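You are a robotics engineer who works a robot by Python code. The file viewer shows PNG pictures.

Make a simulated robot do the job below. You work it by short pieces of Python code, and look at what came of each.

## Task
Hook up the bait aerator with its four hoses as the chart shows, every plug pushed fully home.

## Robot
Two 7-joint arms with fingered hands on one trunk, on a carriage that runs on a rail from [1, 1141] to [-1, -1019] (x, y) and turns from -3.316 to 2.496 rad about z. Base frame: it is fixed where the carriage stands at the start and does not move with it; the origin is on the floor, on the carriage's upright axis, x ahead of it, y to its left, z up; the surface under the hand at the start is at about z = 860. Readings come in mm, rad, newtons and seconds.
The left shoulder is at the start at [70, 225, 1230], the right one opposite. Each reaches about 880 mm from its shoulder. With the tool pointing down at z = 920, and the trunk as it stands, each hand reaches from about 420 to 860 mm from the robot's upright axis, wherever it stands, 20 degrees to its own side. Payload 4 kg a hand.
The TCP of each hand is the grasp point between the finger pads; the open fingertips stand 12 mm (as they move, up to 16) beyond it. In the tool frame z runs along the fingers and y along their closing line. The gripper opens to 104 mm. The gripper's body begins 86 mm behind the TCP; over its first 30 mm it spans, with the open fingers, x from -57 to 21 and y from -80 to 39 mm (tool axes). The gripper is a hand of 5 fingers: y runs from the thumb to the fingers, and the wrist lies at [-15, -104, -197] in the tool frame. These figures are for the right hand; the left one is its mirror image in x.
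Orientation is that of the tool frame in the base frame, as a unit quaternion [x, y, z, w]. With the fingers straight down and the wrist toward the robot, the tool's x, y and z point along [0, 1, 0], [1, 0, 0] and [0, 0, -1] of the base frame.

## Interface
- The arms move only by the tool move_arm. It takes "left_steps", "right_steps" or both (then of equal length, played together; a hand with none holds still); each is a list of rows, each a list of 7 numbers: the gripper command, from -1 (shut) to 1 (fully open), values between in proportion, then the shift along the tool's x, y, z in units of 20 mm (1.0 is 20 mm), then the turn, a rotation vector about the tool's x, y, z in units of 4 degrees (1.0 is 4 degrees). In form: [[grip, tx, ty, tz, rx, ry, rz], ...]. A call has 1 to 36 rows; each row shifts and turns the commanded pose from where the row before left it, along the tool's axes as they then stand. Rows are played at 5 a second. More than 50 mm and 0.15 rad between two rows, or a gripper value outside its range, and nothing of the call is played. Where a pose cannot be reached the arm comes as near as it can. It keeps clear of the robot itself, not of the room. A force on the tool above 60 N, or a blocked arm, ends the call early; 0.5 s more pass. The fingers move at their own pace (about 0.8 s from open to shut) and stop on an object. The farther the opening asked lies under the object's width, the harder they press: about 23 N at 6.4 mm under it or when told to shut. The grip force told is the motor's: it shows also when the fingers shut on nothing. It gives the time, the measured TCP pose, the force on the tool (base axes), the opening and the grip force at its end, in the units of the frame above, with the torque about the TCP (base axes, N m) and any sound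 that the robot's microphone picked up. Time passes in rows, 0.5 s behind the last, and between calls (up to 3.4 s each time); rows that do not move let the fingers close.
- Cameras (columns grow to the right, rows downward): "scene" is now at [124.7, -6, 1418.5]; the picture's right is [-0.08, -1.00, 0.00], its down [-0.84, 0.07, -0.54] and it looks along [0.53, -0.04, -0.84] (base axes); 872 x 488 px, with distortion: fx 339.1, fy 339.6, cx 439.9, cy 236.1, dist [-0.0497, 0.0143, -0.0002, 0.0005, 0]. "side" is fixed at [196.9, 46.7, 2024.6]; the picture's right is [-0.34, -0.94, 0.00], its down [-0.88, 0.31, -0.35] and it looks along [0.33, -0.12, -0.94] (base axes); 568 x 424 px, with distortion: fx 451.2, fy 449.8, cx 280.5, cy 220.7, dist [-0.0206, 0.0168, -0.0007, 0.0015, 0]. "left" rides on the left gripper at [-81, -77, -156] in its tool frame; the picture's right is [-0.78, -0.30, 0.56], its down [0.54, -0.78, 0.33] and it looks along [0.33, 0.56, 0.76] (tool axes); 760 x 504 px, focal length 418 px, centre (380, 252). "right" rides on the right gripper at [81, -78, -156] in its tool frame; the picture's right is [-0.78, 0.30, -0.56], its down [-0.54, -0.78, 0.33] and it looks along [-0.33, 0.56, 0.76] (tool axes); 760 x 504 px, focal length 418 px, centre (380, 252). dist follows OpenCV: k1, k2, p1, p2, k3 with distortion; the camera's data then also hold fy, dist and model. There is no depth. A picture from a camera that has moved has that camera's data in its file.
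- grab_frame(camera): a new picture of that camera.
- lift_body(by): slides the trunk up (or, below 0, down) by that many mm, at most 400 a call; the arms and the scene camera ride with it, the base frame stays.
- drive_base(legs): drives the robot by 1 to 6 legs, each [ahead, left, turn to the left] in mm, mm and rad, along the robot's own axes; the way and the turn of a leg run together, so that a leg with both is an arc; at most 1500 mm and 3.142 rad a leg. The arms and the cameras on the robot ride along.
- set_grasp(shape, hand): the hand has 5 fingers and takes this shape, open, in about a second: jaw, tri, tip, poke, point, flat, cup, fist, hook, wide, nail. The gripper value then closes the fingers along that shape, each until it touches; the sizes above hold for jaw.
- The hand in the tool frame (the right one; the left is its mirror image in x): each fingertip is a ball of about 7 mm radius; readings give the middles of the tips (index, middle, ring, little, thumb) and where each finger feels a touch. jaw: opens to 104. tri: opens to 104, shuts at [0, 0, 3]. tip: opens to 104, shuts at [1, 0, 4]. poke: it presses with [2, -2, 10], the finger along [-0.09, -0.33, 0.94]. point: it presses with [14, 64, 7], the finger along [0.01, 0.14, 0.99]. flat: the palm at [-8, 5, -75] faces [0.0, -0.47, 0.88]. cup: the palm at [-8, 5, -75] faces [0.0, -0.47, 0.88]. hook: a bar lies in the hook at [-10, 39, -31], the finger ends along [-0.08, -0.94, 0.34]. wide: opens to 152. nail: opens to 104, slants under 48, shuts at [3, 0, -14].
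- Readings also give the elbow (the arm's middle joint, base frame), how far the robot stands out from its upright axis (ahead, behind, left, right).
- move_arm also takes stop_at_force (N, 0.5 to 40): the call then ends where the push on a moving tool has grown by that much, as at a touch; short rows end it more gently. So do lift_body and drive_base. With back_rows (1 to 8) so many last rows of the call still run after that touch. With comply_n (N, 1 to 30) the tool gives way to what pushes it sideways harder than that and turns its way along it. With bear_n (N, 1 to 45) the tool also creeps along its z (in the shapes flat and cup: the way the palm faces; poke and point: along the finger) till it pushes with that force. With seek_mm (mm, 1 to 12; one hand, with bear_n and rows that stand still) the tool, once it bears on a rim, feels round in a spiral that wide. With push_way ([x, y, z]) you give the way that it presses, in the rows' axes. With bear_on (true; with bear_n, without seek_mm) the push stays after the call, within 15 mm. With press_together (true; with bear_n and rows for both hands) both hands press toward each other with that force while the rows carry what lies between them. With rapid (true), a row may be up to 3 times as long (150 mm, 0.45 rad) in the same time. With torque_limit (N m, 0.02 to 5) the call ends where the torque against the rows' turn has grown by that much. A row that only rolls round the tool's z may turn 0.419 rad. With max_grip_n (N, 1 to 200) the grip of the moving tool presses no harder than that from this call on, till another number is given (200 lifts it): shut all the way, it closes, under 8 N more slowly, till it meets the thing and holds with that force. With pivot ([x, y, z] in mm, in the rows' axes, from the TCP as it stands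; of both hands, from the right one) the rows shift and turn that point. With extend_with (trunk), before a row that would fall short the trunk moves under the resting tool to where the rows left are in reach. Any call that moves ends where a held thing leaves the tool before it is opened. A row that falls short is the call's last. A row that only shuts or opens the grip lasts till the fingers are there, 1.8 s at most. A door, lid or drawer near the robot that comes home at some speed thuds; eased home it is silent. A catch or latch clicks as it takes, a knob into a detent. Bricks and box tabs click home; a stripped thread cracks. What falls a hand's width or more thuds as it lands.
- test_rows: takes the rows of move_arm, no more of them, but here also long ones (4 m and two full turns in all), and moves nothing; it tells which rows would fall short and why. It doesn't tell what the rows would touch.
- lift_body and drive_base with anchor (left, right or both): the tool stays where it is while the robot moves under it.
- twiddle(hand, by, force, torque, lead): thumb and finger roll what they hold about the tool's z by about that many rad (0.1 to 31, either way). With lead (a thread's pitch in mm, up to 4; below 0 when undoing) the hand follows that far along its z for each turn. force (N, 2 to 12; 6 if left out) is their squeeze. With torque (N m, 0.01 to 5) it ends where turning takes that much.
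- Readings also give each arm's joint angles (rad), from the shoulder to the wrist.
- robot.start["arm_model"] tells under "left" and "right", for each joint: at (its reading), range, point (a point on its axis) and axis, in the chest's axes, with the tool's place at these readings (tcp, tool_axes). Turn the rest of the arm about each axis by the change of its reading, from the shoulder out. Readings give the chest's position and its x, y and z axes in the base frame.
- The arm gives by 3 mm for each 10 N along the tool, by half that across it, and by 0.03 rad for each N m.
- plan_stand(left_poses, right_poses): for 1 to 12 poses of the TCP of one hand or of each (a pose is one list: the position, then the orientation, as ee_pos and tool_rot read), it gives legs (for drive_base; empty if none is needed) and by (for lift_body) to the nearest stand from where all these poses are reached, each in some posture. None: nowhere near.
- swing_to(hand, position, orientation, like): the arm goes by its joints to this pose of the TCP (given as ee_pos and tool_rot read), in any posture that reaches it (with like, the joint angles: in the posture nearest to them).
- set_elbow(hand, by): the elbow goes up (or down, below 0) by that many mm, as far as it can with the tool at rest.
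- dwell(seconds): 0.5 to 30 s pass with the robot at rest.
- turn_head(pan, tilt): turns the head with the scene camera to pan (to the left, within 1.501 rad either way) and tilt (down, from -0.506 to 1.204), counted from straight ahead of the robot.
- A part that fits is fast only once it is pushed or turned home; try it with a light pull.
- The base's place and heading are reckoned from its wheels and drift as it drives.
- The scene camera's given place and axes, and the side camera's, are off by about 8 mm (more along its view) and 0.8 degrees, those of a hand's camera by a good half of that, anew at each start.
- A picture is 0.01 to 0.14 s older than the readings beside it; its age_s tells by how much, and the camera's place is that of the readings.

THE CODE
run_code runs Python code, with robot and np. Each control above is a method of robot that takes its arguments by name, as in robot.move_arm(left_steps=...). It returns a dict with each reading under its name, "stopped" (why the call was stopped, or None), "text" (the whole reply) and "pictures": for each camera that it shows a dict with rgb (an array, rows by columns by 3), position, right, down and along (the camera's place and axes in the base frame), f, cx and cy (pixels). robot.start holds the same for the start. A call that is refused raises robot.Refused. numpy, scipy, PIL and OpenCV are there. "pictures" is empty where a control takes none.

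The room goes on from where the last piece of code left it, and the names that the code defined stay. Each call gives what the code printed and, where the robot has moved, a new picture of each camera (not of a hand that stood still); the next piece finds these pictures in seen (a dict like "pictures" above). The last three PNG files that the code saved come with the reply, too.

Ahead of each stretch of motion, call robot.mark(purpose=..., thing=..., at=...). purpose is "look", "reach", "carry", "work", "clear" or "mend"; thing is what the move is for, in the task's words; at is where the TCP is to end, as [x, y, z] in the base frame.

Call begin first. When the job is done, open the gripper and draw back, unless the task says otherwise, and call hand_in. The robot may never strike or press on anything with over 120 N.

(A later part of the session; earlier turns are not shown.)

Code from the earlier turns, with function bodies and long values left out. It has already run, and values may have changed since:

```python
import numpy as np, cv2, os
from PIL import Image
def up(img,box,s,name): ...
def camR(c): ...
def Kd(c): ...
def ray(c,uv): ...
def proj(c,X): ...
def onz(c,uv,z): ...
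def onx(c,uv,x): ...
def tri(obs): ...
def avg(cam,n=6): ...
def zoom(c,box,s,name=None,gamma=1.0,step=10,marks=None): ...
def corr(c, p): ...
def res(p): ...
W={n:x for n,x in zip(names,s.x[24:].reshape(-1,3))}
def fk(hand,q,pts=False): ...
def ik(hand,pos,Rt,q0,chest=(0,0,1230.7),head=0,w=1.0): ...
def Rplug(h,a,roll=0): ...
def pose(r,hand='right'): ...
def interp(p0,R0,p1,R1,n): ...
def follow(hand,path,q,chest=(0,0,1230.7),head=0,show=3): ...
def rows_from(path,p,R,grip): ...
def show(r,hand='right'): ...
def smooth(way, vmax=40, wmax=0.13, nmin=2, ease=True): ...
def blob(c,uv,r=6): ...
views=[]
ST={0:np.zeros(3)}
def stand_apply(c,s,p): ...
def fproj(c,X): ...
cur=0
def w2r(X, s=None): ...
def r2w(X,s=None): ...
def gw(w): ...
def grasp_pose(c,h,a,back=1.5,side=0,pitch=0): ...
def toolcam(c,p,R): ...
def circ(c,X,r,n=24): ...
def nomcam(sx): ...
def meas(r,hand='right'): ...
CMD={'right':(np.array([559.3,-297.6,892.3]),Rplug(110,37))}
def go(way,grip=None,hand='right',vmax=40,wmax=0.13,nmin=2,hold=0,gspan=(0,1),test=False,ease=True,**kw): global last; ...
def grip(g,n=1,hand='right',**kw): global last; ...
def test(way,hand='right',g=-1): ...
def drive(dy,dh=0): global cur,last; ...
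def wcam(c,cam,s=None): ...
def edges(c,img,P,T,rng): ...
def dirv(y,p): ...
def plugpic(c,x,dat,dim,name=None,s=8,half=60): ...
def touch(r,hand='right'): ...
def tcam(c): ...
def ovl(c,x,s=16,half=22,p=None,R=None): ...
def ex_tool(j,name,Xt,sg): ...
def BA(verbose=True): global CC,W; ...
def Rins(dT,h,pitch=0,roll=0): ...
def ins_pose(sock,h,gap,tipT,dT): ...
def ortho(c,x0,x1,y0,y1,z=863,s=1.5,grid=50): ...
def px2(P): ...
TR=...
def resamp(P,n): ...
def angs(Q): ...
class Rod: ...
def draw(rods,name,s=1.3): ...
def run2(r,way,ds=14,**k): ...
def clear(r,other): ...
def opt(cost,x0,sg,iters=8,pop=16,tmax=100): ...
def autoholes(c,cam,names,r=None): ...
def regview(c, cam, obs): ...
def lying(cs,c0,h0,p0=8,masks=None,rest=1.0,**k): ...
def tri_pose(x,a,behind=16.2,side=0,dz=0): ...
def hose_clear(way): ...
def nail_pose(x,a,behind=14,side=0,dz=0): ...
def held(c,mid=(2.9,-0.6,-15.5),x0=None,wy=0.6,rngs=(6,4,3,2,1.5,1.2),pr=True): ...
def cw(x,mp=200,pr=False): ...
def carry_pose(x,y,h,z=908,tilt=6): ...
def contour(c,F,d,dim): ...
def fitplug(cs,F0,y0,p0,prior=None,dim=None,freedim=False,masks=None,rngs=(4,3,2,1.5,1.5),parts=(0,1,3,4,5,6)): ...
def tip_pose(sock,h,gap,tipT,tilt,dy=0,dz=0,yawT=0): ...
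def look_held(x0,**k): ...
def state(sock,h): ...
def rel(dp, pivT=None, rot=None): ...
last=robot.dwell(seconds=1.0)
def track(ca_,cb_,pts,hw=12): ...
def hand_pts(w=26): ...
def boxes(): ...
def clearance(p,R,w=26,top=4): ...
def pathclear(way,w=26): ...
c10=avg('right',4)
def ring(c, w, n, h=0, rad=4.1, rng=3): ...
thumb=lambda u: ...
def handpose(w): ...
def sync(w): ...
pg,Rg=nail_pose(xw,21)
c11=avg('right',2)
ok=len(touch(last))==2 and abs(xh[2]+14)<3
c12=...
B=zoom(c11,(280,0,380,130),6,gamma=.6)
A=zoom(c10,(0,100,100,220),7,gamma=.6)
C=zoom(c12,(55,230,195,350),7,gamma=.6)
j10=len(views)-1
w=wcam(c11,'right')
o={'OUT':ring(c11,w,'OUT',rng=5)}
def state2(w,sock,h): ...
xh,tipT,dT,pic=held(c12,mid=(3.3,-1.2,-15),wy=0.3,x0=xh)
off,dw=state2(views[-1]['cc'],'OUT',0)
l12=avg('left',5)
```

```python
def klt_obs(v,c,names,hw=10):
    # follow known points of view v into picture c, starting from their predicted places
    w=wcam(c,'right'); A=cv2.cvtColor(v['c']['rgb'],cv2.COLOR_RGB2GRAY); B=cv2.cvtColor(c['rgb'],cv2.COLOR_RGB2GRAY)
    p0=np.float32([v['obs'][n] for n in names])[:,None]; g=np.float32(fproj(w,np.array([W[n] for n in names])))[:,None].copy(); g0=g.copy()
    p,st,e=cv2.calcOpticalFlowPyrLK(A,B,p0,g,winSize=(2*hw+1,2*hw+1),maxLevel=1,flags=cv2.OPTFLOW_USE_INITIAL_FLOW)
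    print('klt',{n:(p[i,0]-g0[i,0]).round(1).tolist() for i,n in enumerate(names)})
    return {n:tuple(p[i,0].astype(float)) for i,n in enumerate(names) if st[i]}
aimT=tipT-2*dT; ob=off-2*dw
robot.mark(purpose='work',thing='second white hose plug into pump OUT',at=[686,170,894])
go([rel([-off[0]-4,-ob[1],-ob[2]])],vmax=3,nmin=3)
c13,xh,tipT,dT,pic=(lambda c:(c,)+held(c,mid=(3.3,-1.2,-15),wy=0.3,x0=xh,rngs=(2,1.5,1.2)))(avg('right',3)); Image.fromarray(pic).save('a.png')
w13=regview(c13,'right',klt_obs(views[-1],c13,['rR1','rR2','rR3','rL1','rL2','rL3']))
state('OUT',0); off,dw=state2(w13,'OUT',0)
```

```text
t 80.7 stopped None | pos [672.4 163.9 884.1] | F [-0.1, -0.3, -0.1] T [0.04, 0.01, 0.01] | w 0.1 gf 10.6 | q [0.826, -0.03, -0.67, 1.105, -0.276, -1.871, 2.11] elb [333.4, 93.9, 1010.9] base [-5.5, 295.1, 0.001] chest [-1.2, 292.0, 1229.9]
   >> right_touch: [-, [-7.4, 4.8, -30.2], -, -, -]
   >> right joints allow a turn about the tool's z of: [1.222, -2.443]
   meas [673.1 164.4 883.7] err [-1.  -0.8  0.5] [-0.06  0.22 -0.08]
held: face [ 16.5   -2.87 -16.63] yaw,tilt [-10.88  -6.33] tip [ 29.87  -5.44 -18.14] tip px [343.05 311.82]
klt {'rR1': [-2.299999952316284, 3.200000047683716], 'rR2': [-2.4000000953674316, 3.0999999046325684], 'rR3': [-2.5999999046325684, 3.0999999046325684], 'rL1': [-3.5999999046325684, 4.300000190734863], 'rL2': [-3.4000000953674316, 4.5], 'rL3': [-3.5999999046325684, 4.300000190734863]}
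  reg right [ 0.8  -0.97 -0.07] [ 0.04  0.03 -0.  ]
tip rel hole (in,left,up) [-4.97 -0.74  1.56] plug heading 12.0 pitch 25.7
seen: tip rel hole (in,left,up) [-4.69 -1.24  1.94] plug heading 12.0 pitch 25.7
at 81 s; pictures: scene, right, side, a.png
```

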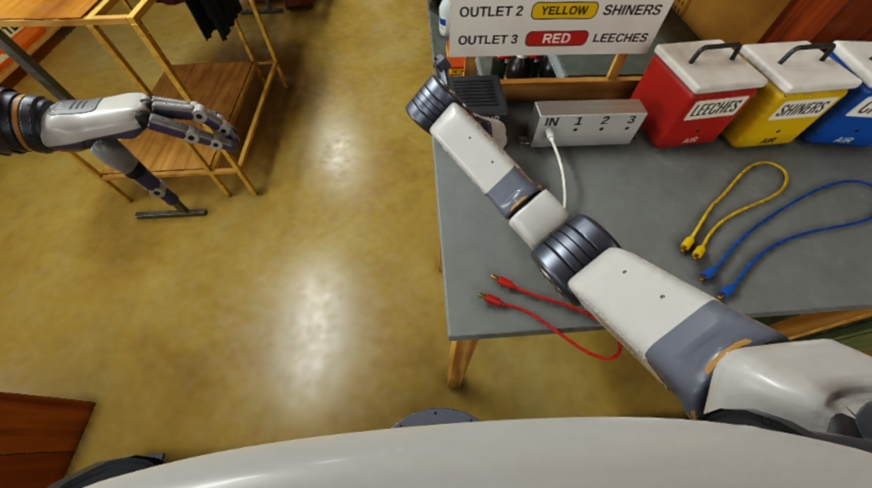

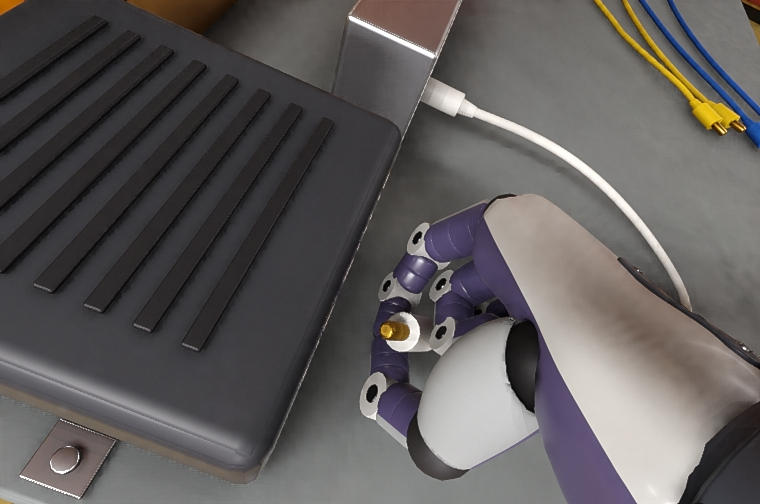

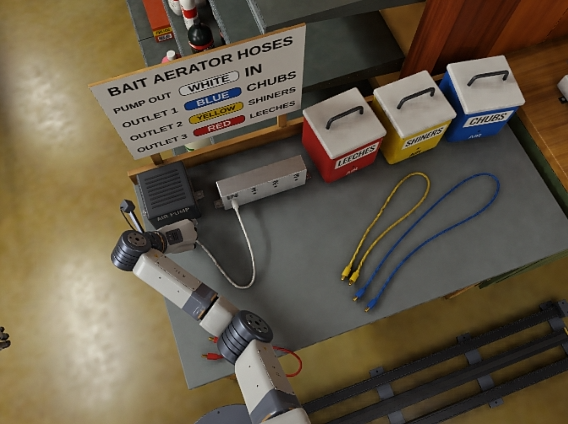

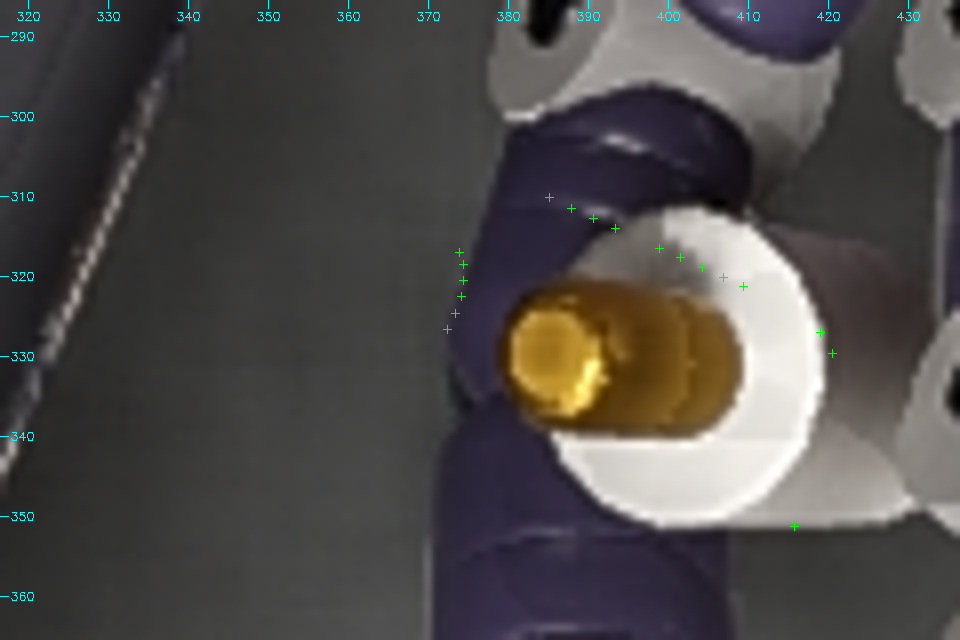

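```python
c14=avg('right',3); s14=avg('scene',4); l14=avg('left',4); sd14=avg('side',4)
Image.fromarray(c14['rgb']).save('a.png'); zoom(l14,(340,130,540,280),6,'b.png',gamma=.8); zoom(sd14,(130,180,290,310),8,'c.png',gamma=.8)
```

```text
at 81 s; pictures: a.png, b.png, c.png
```

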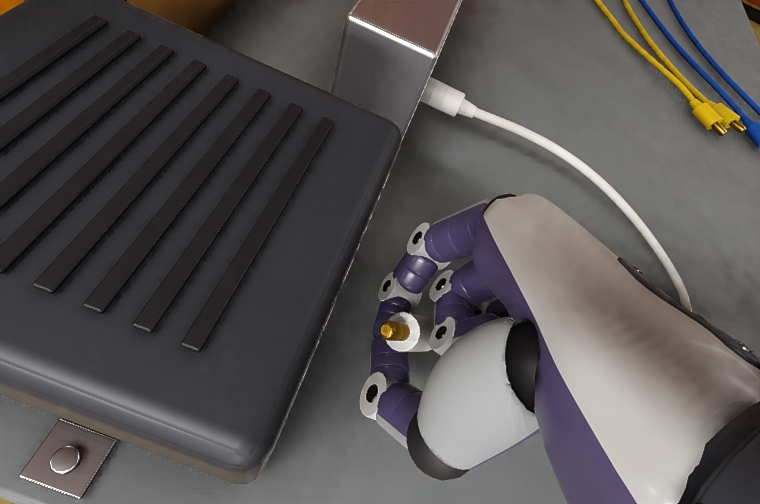

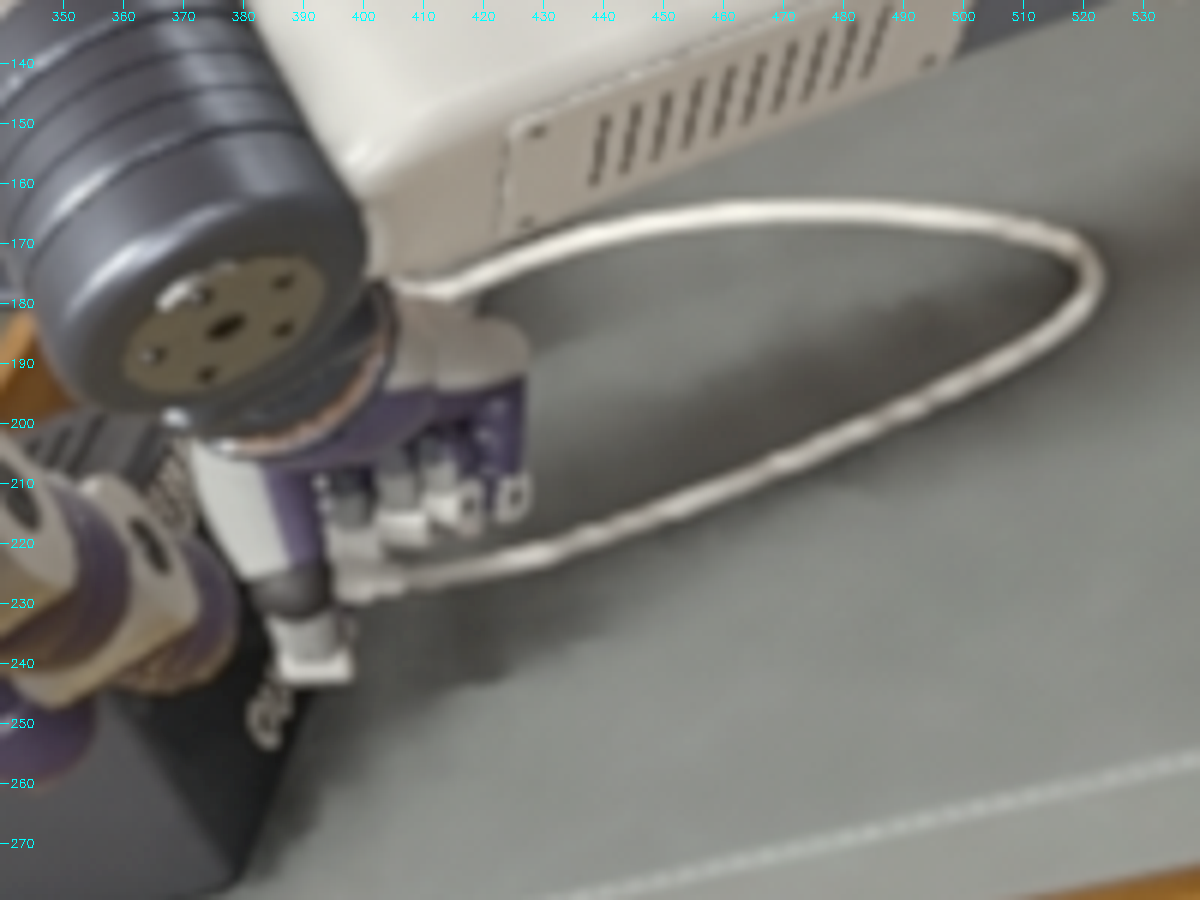

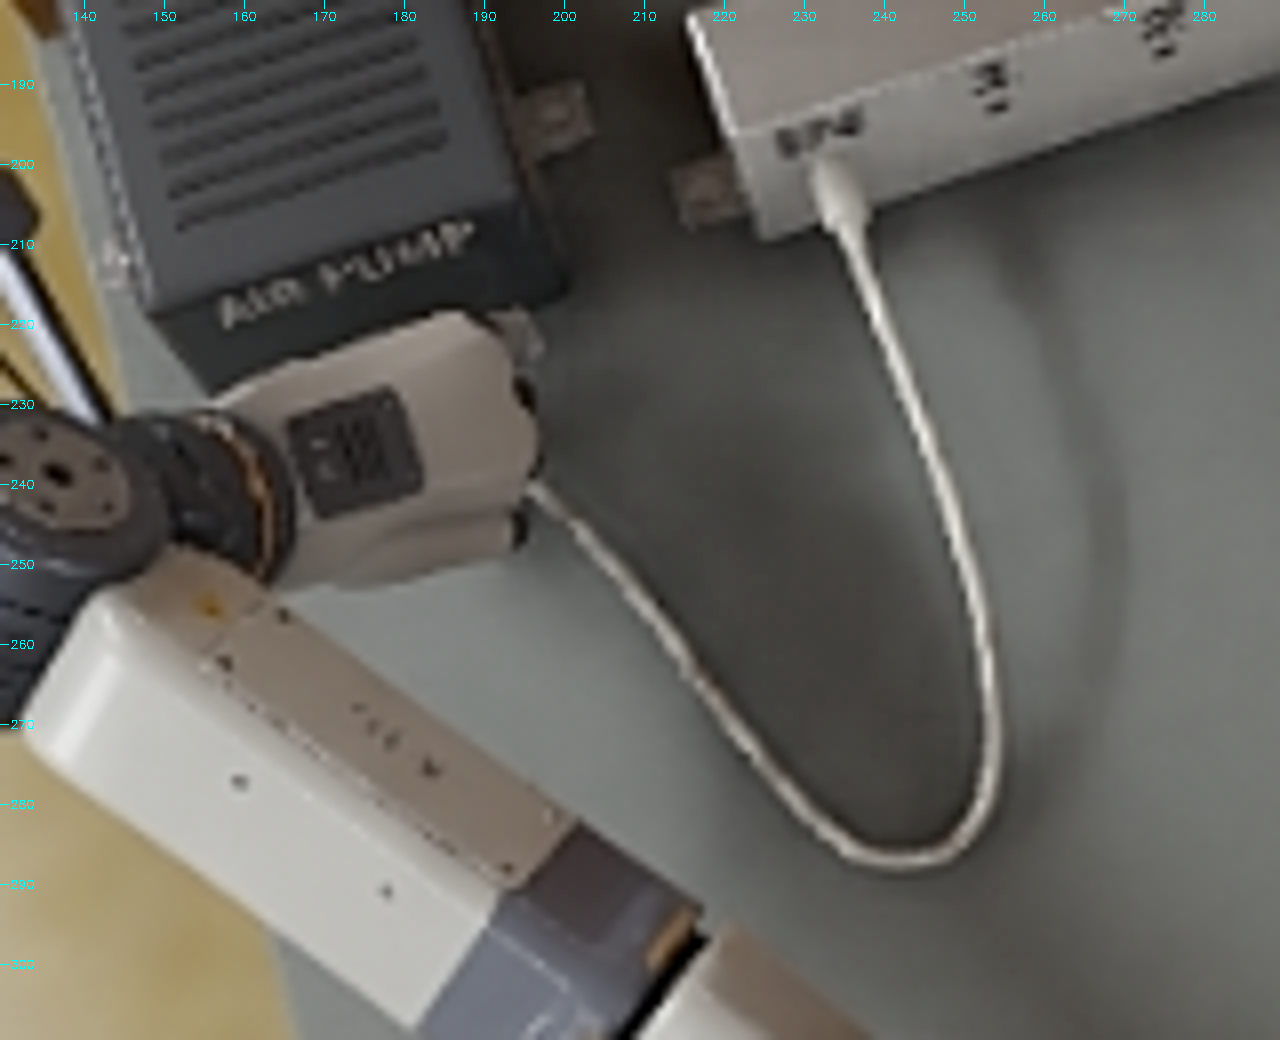

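```python
def final(key,pA,hA,pB,hB,flip=False):
    # end A (index 0) held, end B fixed; no friction
    r=Rod(TR[key],K=1e7,mp=0,n=30)
    if flip: r.flip()
    sgn=np.sign(r.k0.sum()); r.th=np.radians(hA)+np.pi+sgn*np.linspace(0,np.pi,r.n); r.Q=r.pts(np.array(pA,float),r.th)
    tB=np.radians(hB); tB+=2*np.pi*np.round((r.th[-1]-tB)/2/np.pi)
    for i in range(3): r.step(np.array(pA,float),r.th[0],free=1e4,fix=(np.array(pB,float),tB))
    kA=(r.th[1]-r.th[0]-r.k0[0])/r.h*1000; kB=(r.th[-1]-r.th[-2]-r.k0[-1])/r.h*1000
    return r,kA,kB
out=[]
for key,A,hA,B,hB,fl in [('w',(688,170),0,(688,11),0,1),('w',(660,166),10,(688,11),0,1),('w',(660,160),25,(688,11),0,1),('w',(660,155),45,(688,11),0,1),
   ('r',(688,-169),0,(673,-333),7,1),('y',(688,-109),0,(663,-525),3,1),('y',(660,-118),22,(663,-525),3,1),('y',(688,-109),0,(635,-517),-19,1),
   ('b',(688,-49),0,(655,-711),-7.5,1),('b',(660,-58),22,(655,-711),-7.5,1),('b',(688,-49),0,(628,-698),-29,1)]:
    r,kA,kB=final(key,A,hA,B,hB,fl); print(key,hA,hB,'bend at left end %.1f right end %.1f'%(kA,kB),'xmin',r.Q[:,0].min().round())
    if hA==0 and hB>-10: out.append((r.Q,{'w':(255,255,255),'r':(255,0,0),'y':(255,255,0),'b':(0,100,255)}[key],2))
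draw(out,'a.png')
```

```text
w 0 0 bend at left end 6.3 right end 8.1 xmin 466.0
w 10 0 bend at left end 5.6 right end 5.7 xmin 456.0
w 25 0 bend at left end 1.7 right end 4.2 xmin 457.0
w 45 0 bend at left end -3.7 right end 2.6 xmin 460.0
r 0 7 bend at left end 8.7 right end 9.4 xmin 472.0
y 0 3 bend at left end 8.3 right end 9.6 xmin 365.0
y 22 3 bend at left end 4.6 right end 8.0 xmin 346.0
y 0 -19 bend at left end 6.8 right end 6.3 xmin 346.0
b 0 -7.5 bend at left end 6.7 right end 6.4 xmin 259.0
b 22 -7.5 bend at left end 3.9 right end 5.5 xmin 237.0
b 0 -29 bend at left end 5.8 right end 3.7 xmin 235.0
at 81 s; pictures: a.png
```

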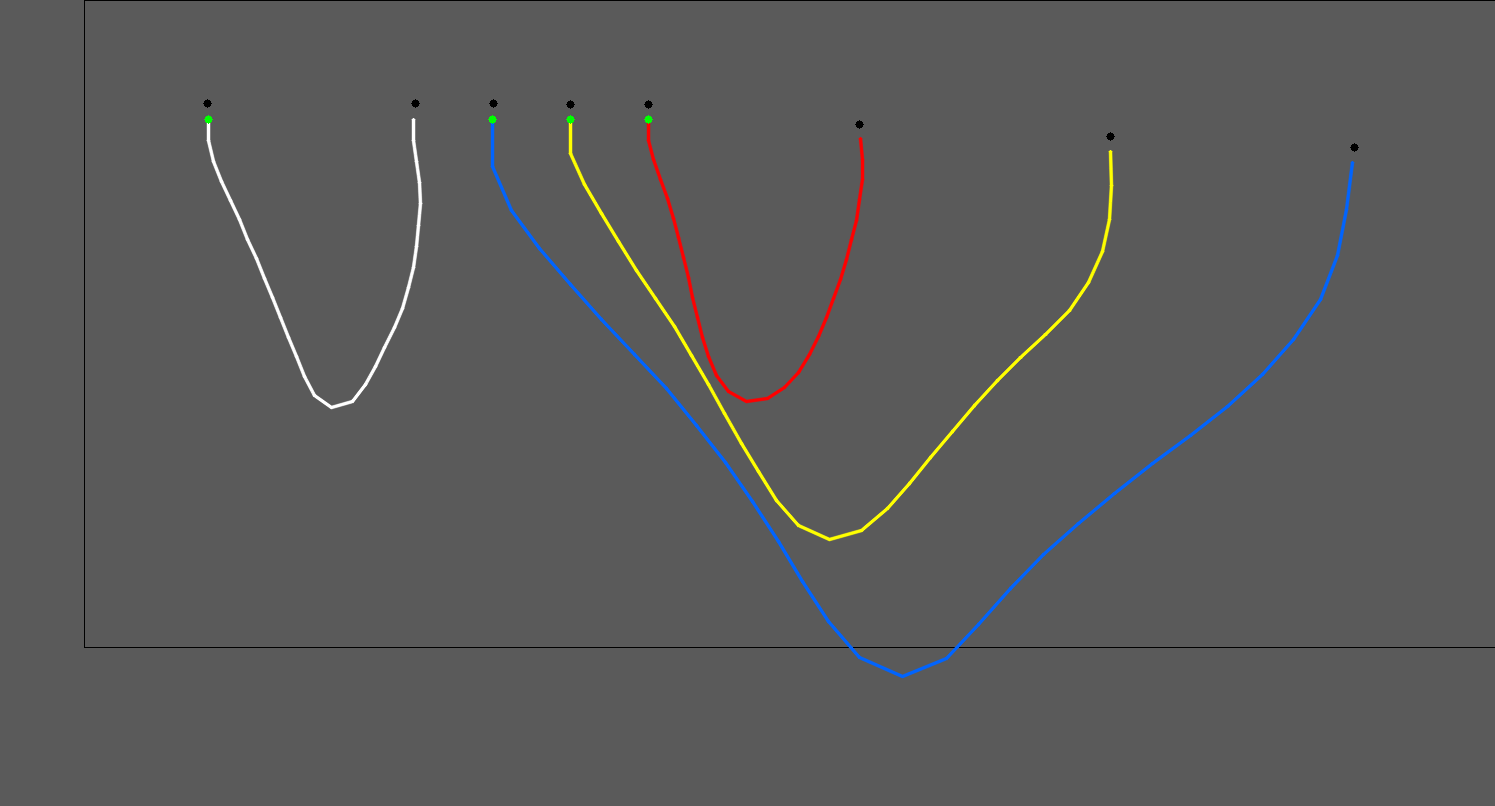

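```python
p0,R0=CMD['right']
way=[(p0+[-8,-8,-2],Rplug(8,20)),([660,138,872],Rplug(28,20)),(pg+[-5,-3,7],Rg)]
pathclear(way,15)
robot.mark(purpose='mend',thing='second white hose plug, set down to grip anew',at=way[-1][0].tolist())
go(way,vmax=12,wmax=0.08)
grip(gw(30),2)
c15=avg('right',3); Image.fromarray(c15['rgb']).save('a.png')
```

```text
min clearance (('pump', (np.float64(16.9), [1.0, 32.0, -17.0])), array([663., 122., 862.]))
t 83.2 stopped None | pos [663.4 118.6 861.7] | F [0.0, -0.4, -0.2] T [0.0, 0.03, 0.0] | w 0.1 gf 10.7 | q [0.635, 0.335, -0.691, 1.522, 0.002, -1.477, 1.621] elb [276.1, -32.0, 977.2] base [-5.5, 295.1, 0.001] chest [-1.2, 292.3, 1229.2]
   >> right_touch: [-, [-8.1, 2.7, -31.2], -, -, -]
   >> right joints allow a turn about the tool's z of: [2.094, -1.396]
   meas [663.6 119.8 861.5] err [0.1 0.1 0.8] [-0.23  0.36 -0.23]
t 84.6 stopped None | pos [663.2 118.5 861.6] | F [-0.1, -0.7, -0.3] T [0.0, -0.03, -0.01] | w 30.1 gf 0.0 | q [0.635, 0.333, -0.691, 1.522, 0.002, -1.478, 1.623] elb [276.1, -32.0, 977.2] base [-5.5, 295.1, 0.001] chest [-1.3, 292.1, 1229.2]
   >> left_mean force: [0.04, -0.05, -0.03]
   >> right_mean force: [-0.2, 0.1, -0.28]
   >> right joints allow a turn about the tool's z of: [2.094, -1.396]
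   tips [1.8, 22.1, -14.2] [2.0, -22.5, -15.3]
at 85 s; pictures: scene, right, side, a.png
```

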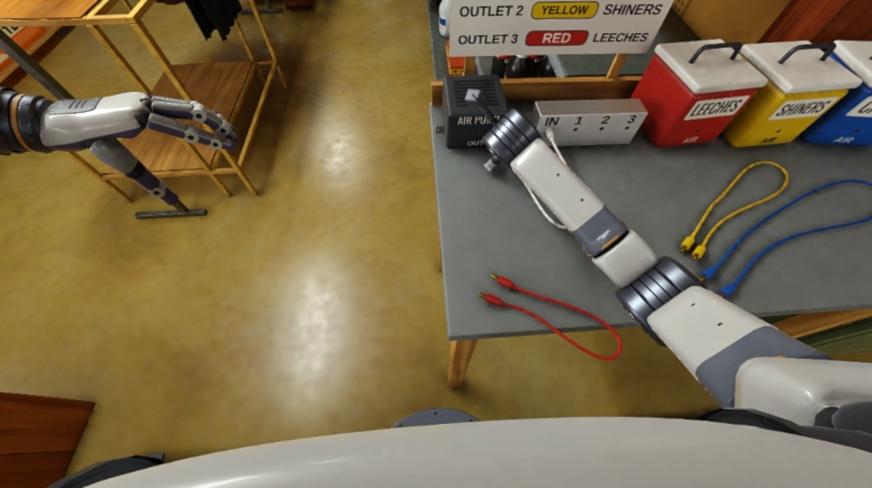

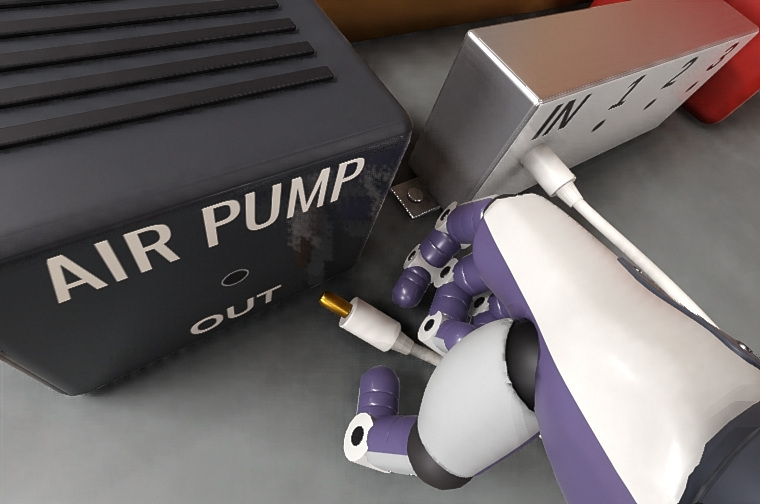

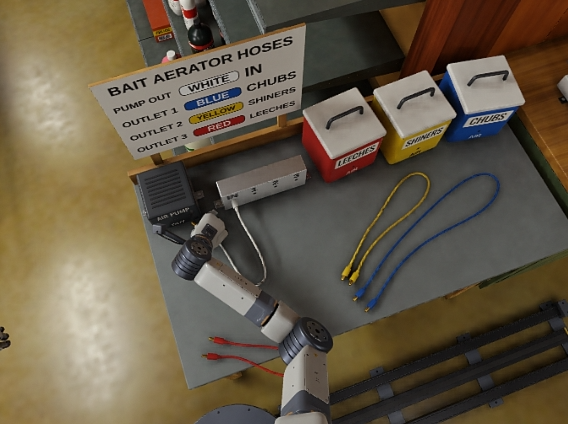

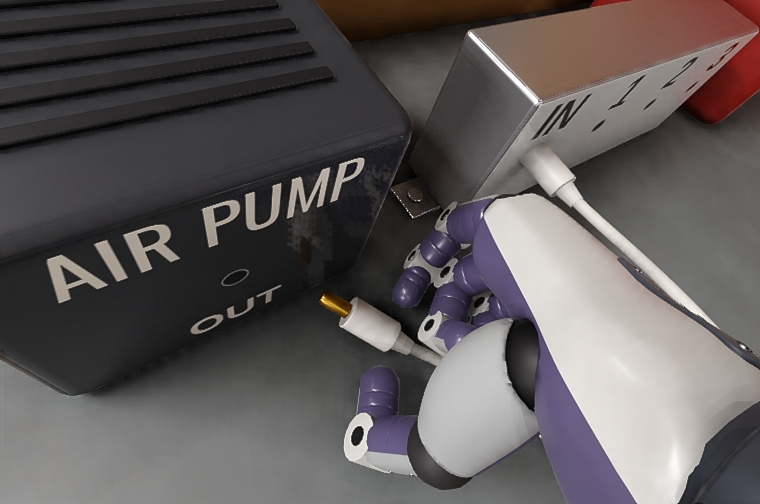

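```python
w=wcam(c15,'right'); o={'OUT':ring(c15,w,'OUT',rng=5)}
for n,uv in {'1':(598,126),'2':(651,106)}.items(): o[n]=blob(c15,uv,9)
views.append(dict(cam='right',c=c15,obs=o,stand=cur)); wr=regview(c15,'right',o)
thumb=lambda u:((u[:,0]-379)**2+(u[:,1]-386)**2>22**2)
a=onz(wr,(348,311),873); t=onz(wr,(322,297),876.5); h0=np.degrees(np.arctan2(*(t-a)[[1,0]]))
xw,pic=lying([wr],a-12*dirv(np.radians(h0),0),h0,14,masks=[thumb],rngs=(3,2,1.5,1.2),rest=2); Image.fromarray(pic).save('a.png')
pseen=sync(wr)
def nail_pose(x,a,behind=13.5,dyaw=0,dz=0):
    d=dirv(*x[3:5]); c=w2r(x[:3]-behind*d); R=Rplug(np.degrees(x[3]-ST[cur][2])+dyaw,a); c[2]+=dz
    return c-R@[2.8,-0.7,-14.7],R
pg,Rg=nail_pose(xw,19,dyaw=-4); print(pg,pg+Rg@[2.8,-0.7,-14.7],clearance(pg,Rg,26,1))
```

```text
ring OUT [-4.09  1.67  4.47]
  reg right [ 1.12 -0.49  0.43] [ 0.02  0.04 -0.01]
lying: face [680.71 129.11 874.12] heading,pitch [36.94 16.82]
sync: cmd [663.5 119.7 860.7] seen [663.6 119.3 861.4] meas [663.5 119.7 861.4]
[672.32 122.27 855.4 ] [670.15 121.7  870.21] [('pump', (np.float64(10.5), [2.0, 26.0, -15.0]))]
at 85 s; pictures: a.png
```

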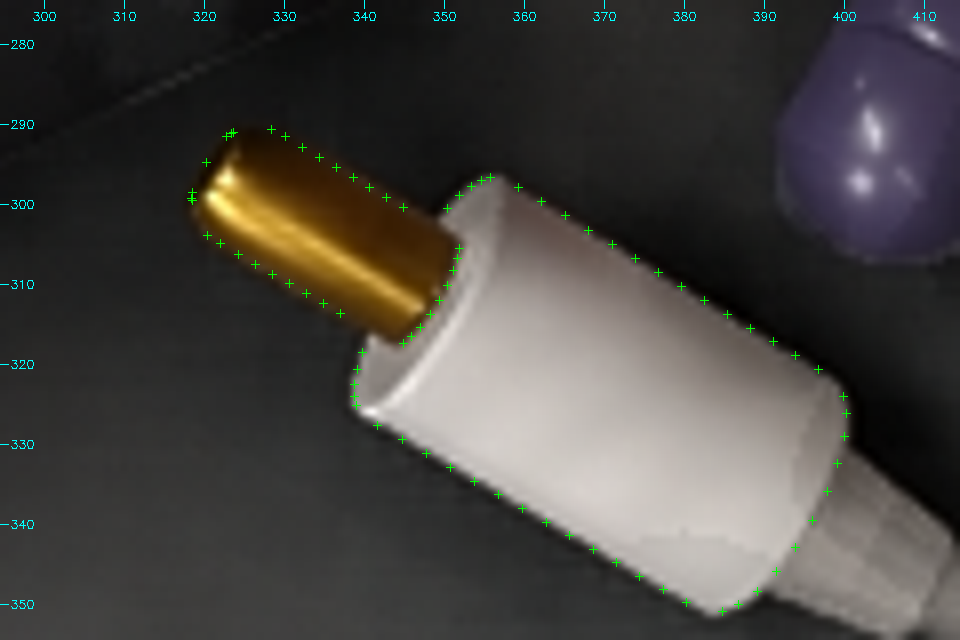

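```python
robot.mark(purpose='reach',thing='second white hose plug',at=pg.tolist())
go([(pg+[0,0.3,-0.5],Rg)],vmax=5,grip=gw(25),nmin=3)
grip(-1,1,max_grip_n=16)
def look_held(x0,**k):
    c=avg('right',3); t=touch(last); mid=np.array([3,-0.9,-14.9])
    x,tip,d,pic=held(c,mid=mid,wy=0.3,x0=x0,**k); return c,x,tip,d,pic
c16,xh,tipT,dT,pic=look_held(np.r_[17,-.6,-14,-0.05,0.05]); Image.fromarray(pic).save('a.png')
```

```text
t 85.9 stopped None | pos [670.4 122.6 856.2] | F [-0.6, -0.1, 0.1] T [-0.03, 0.04, 0.01] | w 25.0 gf 0.0 | q [0.674, 0.269, -0.698, 1.426, -0.052, -1.534, 1.677] elb [287.1, -9.2, 979.7] base [-5.5, 295.1, 0.001] chest [-1.3, 292.1, 1229.2]
   >> right joints allow a turn about the tool's z of: [1.92, -1.571]
   meas [671.2 122.6 856.3] err [-1.1  0.   1.4] [-0.1   0.27 -0.38]
t 87.5 stopped None | pos [670.4 122.5 856.2] | F [0.6, 0.0, 0.8] T [0.0, 0.02, 0.02] | w 8.8 gf 15.4 | q [0.674, 0.269, -0.698, 1.426, -0.052, -1.534, 1.676] elb [287.1, -9.2, 979.7] base [-5.5, 295.1, 0.001] chest [-1.3, 292.1, 1229.2]
   >> left_mean force: [0.08, 0.13, -0.09]
   >> right_mean force: [0.15, -0.21, -0.06]
   >> right_touch: [[3.3, 6.3, -13.0], -, -, -, [2.7, -8.0, -13.2]]
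   >> right joints allow a turn about the tool's z of: [1.92, -1.571]
   tips [3.8, 10.8, -13.5] [2.8, -12.9, -16.1]
held: face [ 16.77  -3.03 -13.58] yaw,tilt [-5.01  1.82] tip [ 30.41  -4.23 -13.14] tip px [337.   311.34]
at 88 s; pictures: scene, right, side, a.png
```

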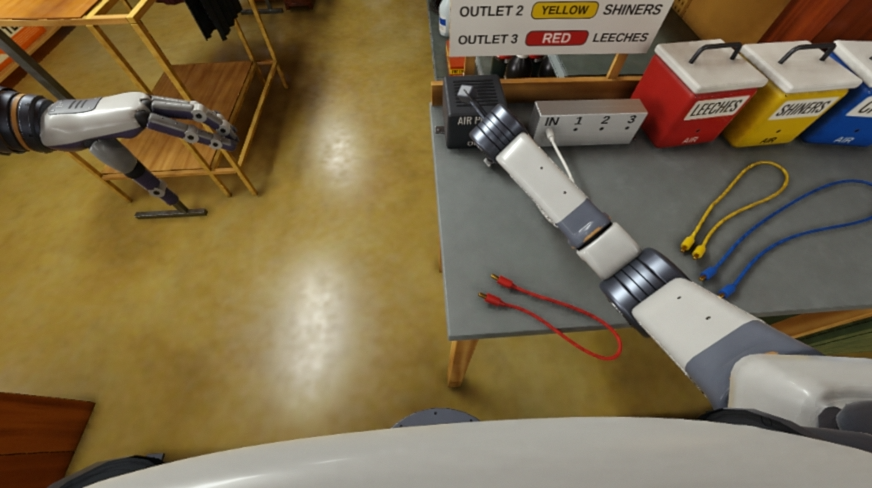

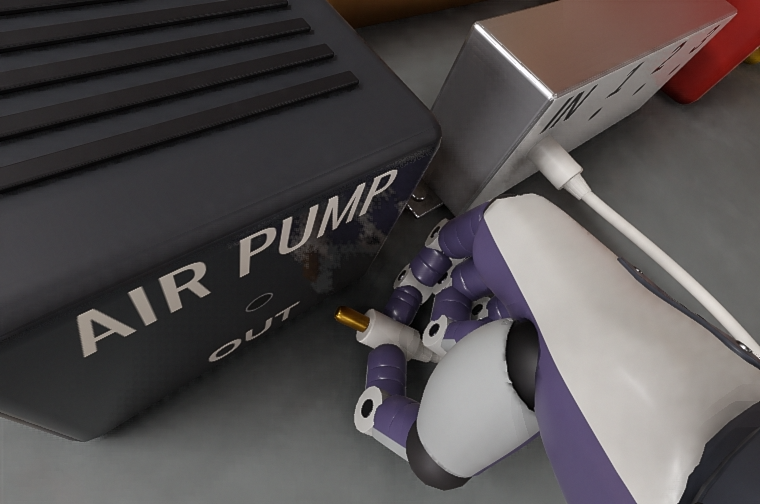

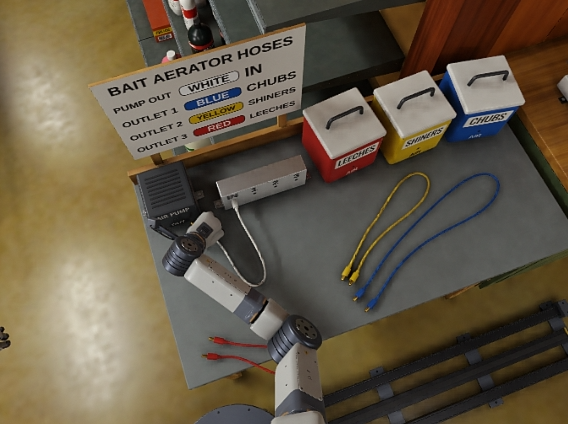

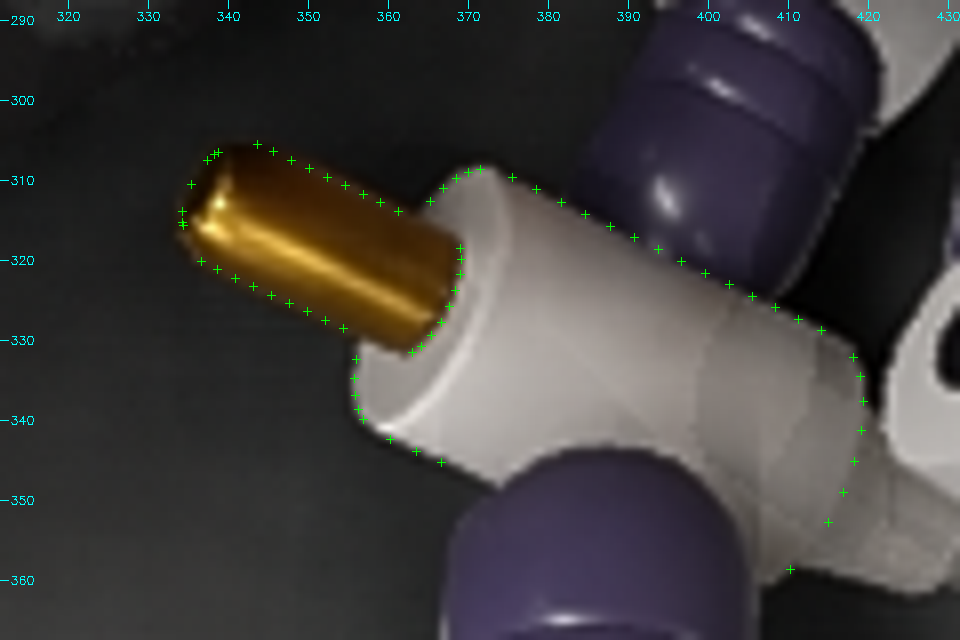

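```python
grip(gw(21),1)
go([rel([0.5,0.3,-3.0])],vmax=1.5,stop_at_force=3)
grip(-1,1,max_grip_n=12)
c16,xh,tipT,dT,pic=look_held(xh); Image.fromarray(pic).save('a.png')
```

```text
t 88.9 stopped None | pos [670.3 122.5 856.2] | F [-0.5, -0.3, -0.6] T [0.03, -0.01, 0.0] | w 21.9 gf 0.1 | q [0.674, 0.269, -0.698, 1.426, -0.052, -1.534, 1.676] elb [287.1, -9.2, 979.7] base [-5.5, 295.1, 0.001] chest [-1.3, 292.1, 1229.2]
   >> left_mean force: [-0.03, 0.06, -0.07]
   >> right_mean force: [-0.1, -0.03, 0.22]
   >> right joints allow a turn about the tool's z of: [1.92, -1.571]
   tips [2.7, 18.1, -12.5] [2.7, -19.1, -15.7]
t 90.0 stopped None | pos [671.7 122.3 853.2] | F [-0.3, 0.2, -0.1] T [-0.02, 0.03, -0.01] | w 21.3 gf 0.1 | q [0.67, 0.269, -0.698, 1.421, -0.054, -1.527, 1.679] elb [290.5, -9.2, 975.7] base [-5.5, 295.1, 0.001] chest [-1.3, 292.1, 1229.2]
   >> right_touch: [-, -, -, -, [-2.2, -21.2, -6.6]]
   >> right joints allow a turn about the tool's z of: [1.745, -1.571]
   meas [671.9 122.2 852.5] err [-0.9 -0.7  0.6] [-0.16  0.17 -0.24]
t 90.7 stopped None | pos [671.6 122.2 853.2] | F [0.5, -0.1, 0.8] T [0.05, 0.01, -0.01] | w 12.8 gf 12.0 | q [0.67, 0.269, -0.698, 1.421, -0.054, -1.527, 1.679] elb [290.5, -9.2, 975.7] base [-5.5, 295.1, 0.001] chest [-1.3, 292.1, 1229.2]
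   >> left_mean force: [0.28, 0.25, 0.16]
   >> right_mean force: [-0.2, -0.14, 0.75]
   >> right_touch: [[2.7, 6.3, -13.8], -, -, -, [2.2, -8.7, -14.6]]
   >> right joints allow a turn about the tool's z of: [1.745, -1.571]
   tips [2.7, 11.3, -13.5] [3.4, -16.8, -15.0]
held: face [ 17.09  -2.41 -14.56] yaw,tilt [-5.25  2.19] tip [ 30.72  -3.66 -14.04] tip px [337.92 309.29]
at 91 s; pictures: scene, right, side, a.png
```

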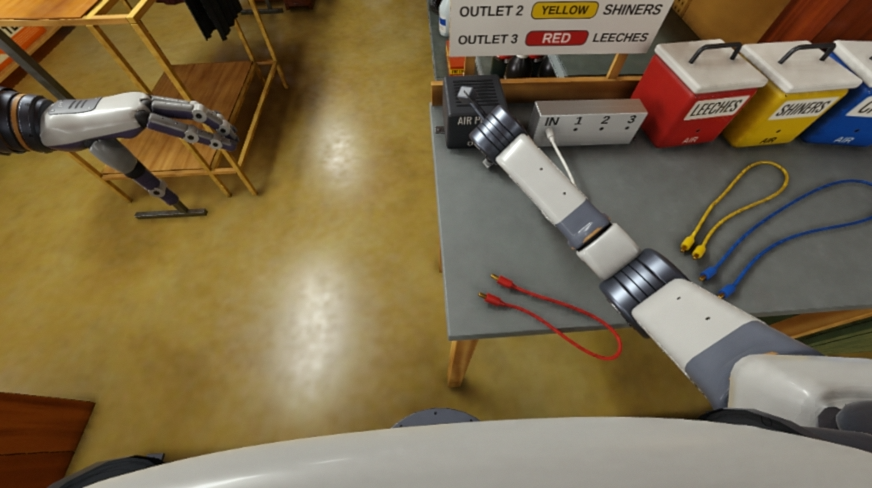

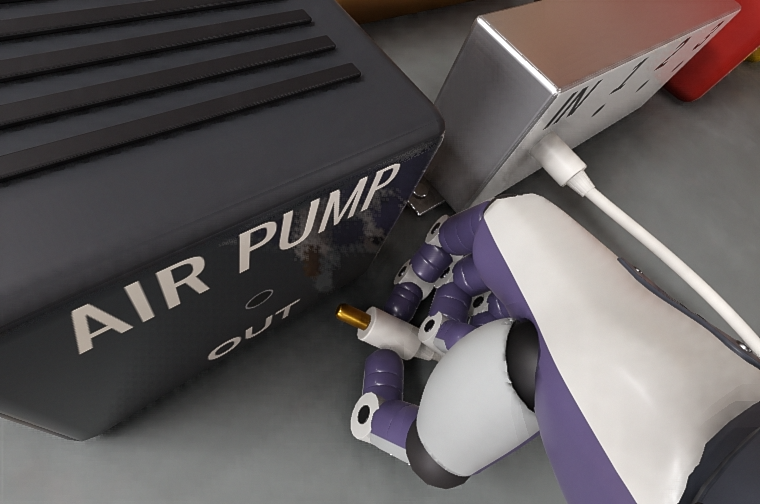

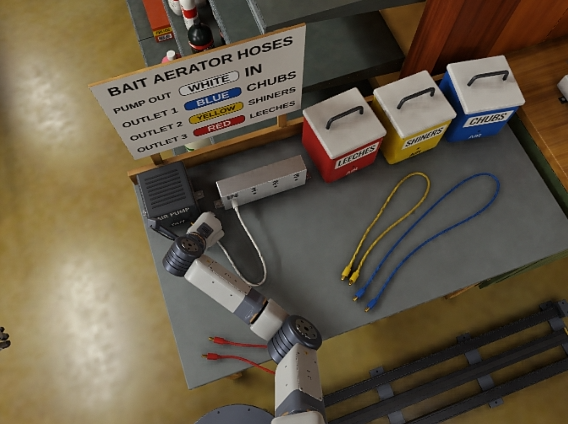

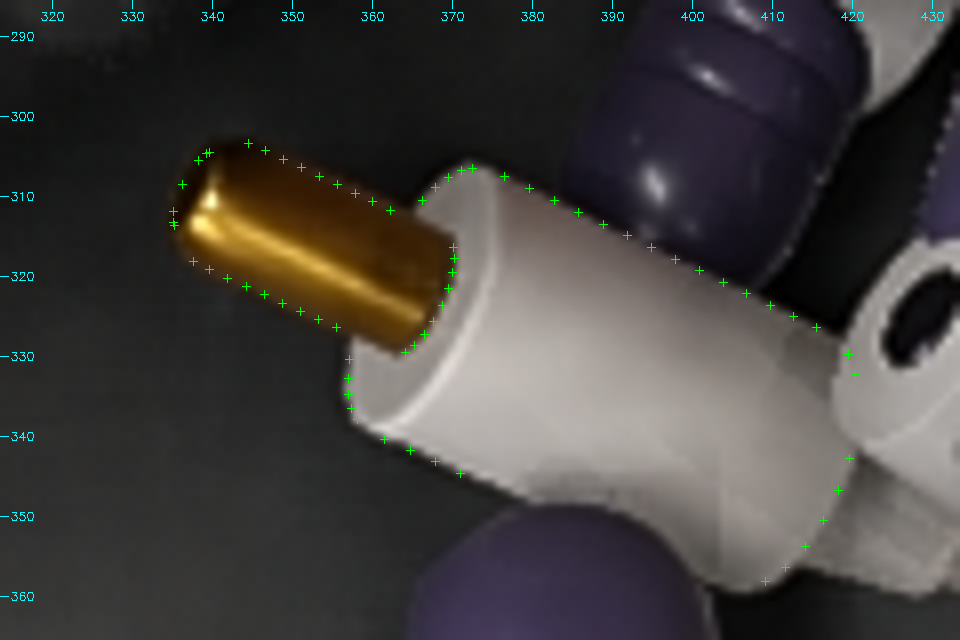

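```python
tipE=tipT+[-0.3,-1.2,-0.5]
pi,Ri=tip_pose('OUT',0,7.5,tipE,18,dz=-0.7,yawT=11); print(pi)
p0,R0=CMD['right']
def tipway(t,h,tilt,T):
    R=Rplug(h-np.degrees(ST[cur][2]),tilt); return w2r(t)-R@T,R
way=[(p0+[-1,1,10],R0),tipway([690.5,156,899],22,18.5,tipE),(pi,Ri)]
if pathclear(way,15)>4:
    robot.mark(purpose='carry',thing='second white hose plug to pump OUT',at=pi.tolist())
    go(way,vmax=11,wmax=0.07,max_grip_n=14)
    c17,xh,tipT,dT,pic=look_held(xh); Image.fromarray(pic).save('a.png'); print(last['right_fingertips'])
    j12=[i for i,v in enumerate(views) if v['c'] is c12][0]
    w17=regview(c17,'right',klt_obs(views[j12],c17,['rR1','rR2','rR3','rL1','rL2','rL3']))
    state('OUT',0); off,dw=state2(w17,'OUT',0)
    zoom(c17,(250,230,450,400),6,'b.png',gamma=.7,marks=fproj(w17,W['OUT']))
```

```text
[669.45 161.12 885.4 ]
min clearance (('pump', (np.float64(10.1), [1.0, 32.0, -17.0])), array([671., 131., 867.]))
t 92.8 stopped None | pos [669.5 159.8 887.8] | F [0.3, -0.6, 0.3] T [0.01, -0.01, -0.01] | w 9.8 gf 6.7 | q [0.792, 0.049, -0.698, 1.239, -0.209, -1.831, 1.951] elb [321.9, 62.9, 1001.8] base [-5.5, 295.1, 0.001] chest [0.1, 292.4, 1231.1]
   >> right_touch: [[2.6, 7.2, -14.8], -, -, -, [2.8, -7.7, -16.0]]
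   >> right joints allow a turn about the tool's z of: [1.396, -2.269]
   meas [669.6 159.8 887.5] err [ 0.2 -1.4  2.1] [-0.09  0.14 -0.33]
held: face [ 16.89  -2.03 -17.57] yaw,tilt [-7.14 -3.81] tip [ 30.45  -3.73 -18.48] tip px [343.78 307.24]
[[4.3, 12.0, -13.3], [-7.1, -2.3, -59.0], [-25.1, -3.8, -65.9], [-36.9, -4.0, -69.8], [2.9, -12.6, -16.0]]
klt {'rR1': [0.0, -1.2999999523162842], 'rR2': [0.10000000149011612, -0.8999999761581421], 'rR3': [-0.10000000149011612, -1.0], 'rL1': [2.0, -1.0], 'rL2': [1.899999976158142, -0.800000011920929], 'rL3': [1.899999976158142, -0.8999999761581421]}
  reg right [-0.34  0.16 -0.41] [-0.13  0.06  0.17]
tip rel hole (in,left,up) [-8.33 -2.75  4.92] plug heading 18.4 pitch 21.5
seen: tip rel hole (in,left,up) [-8.49 -1.94  4.75] plug heading 18.2 pitch 21.4
at 95 s; pictures: scene, right, side, a.png, b.png
```

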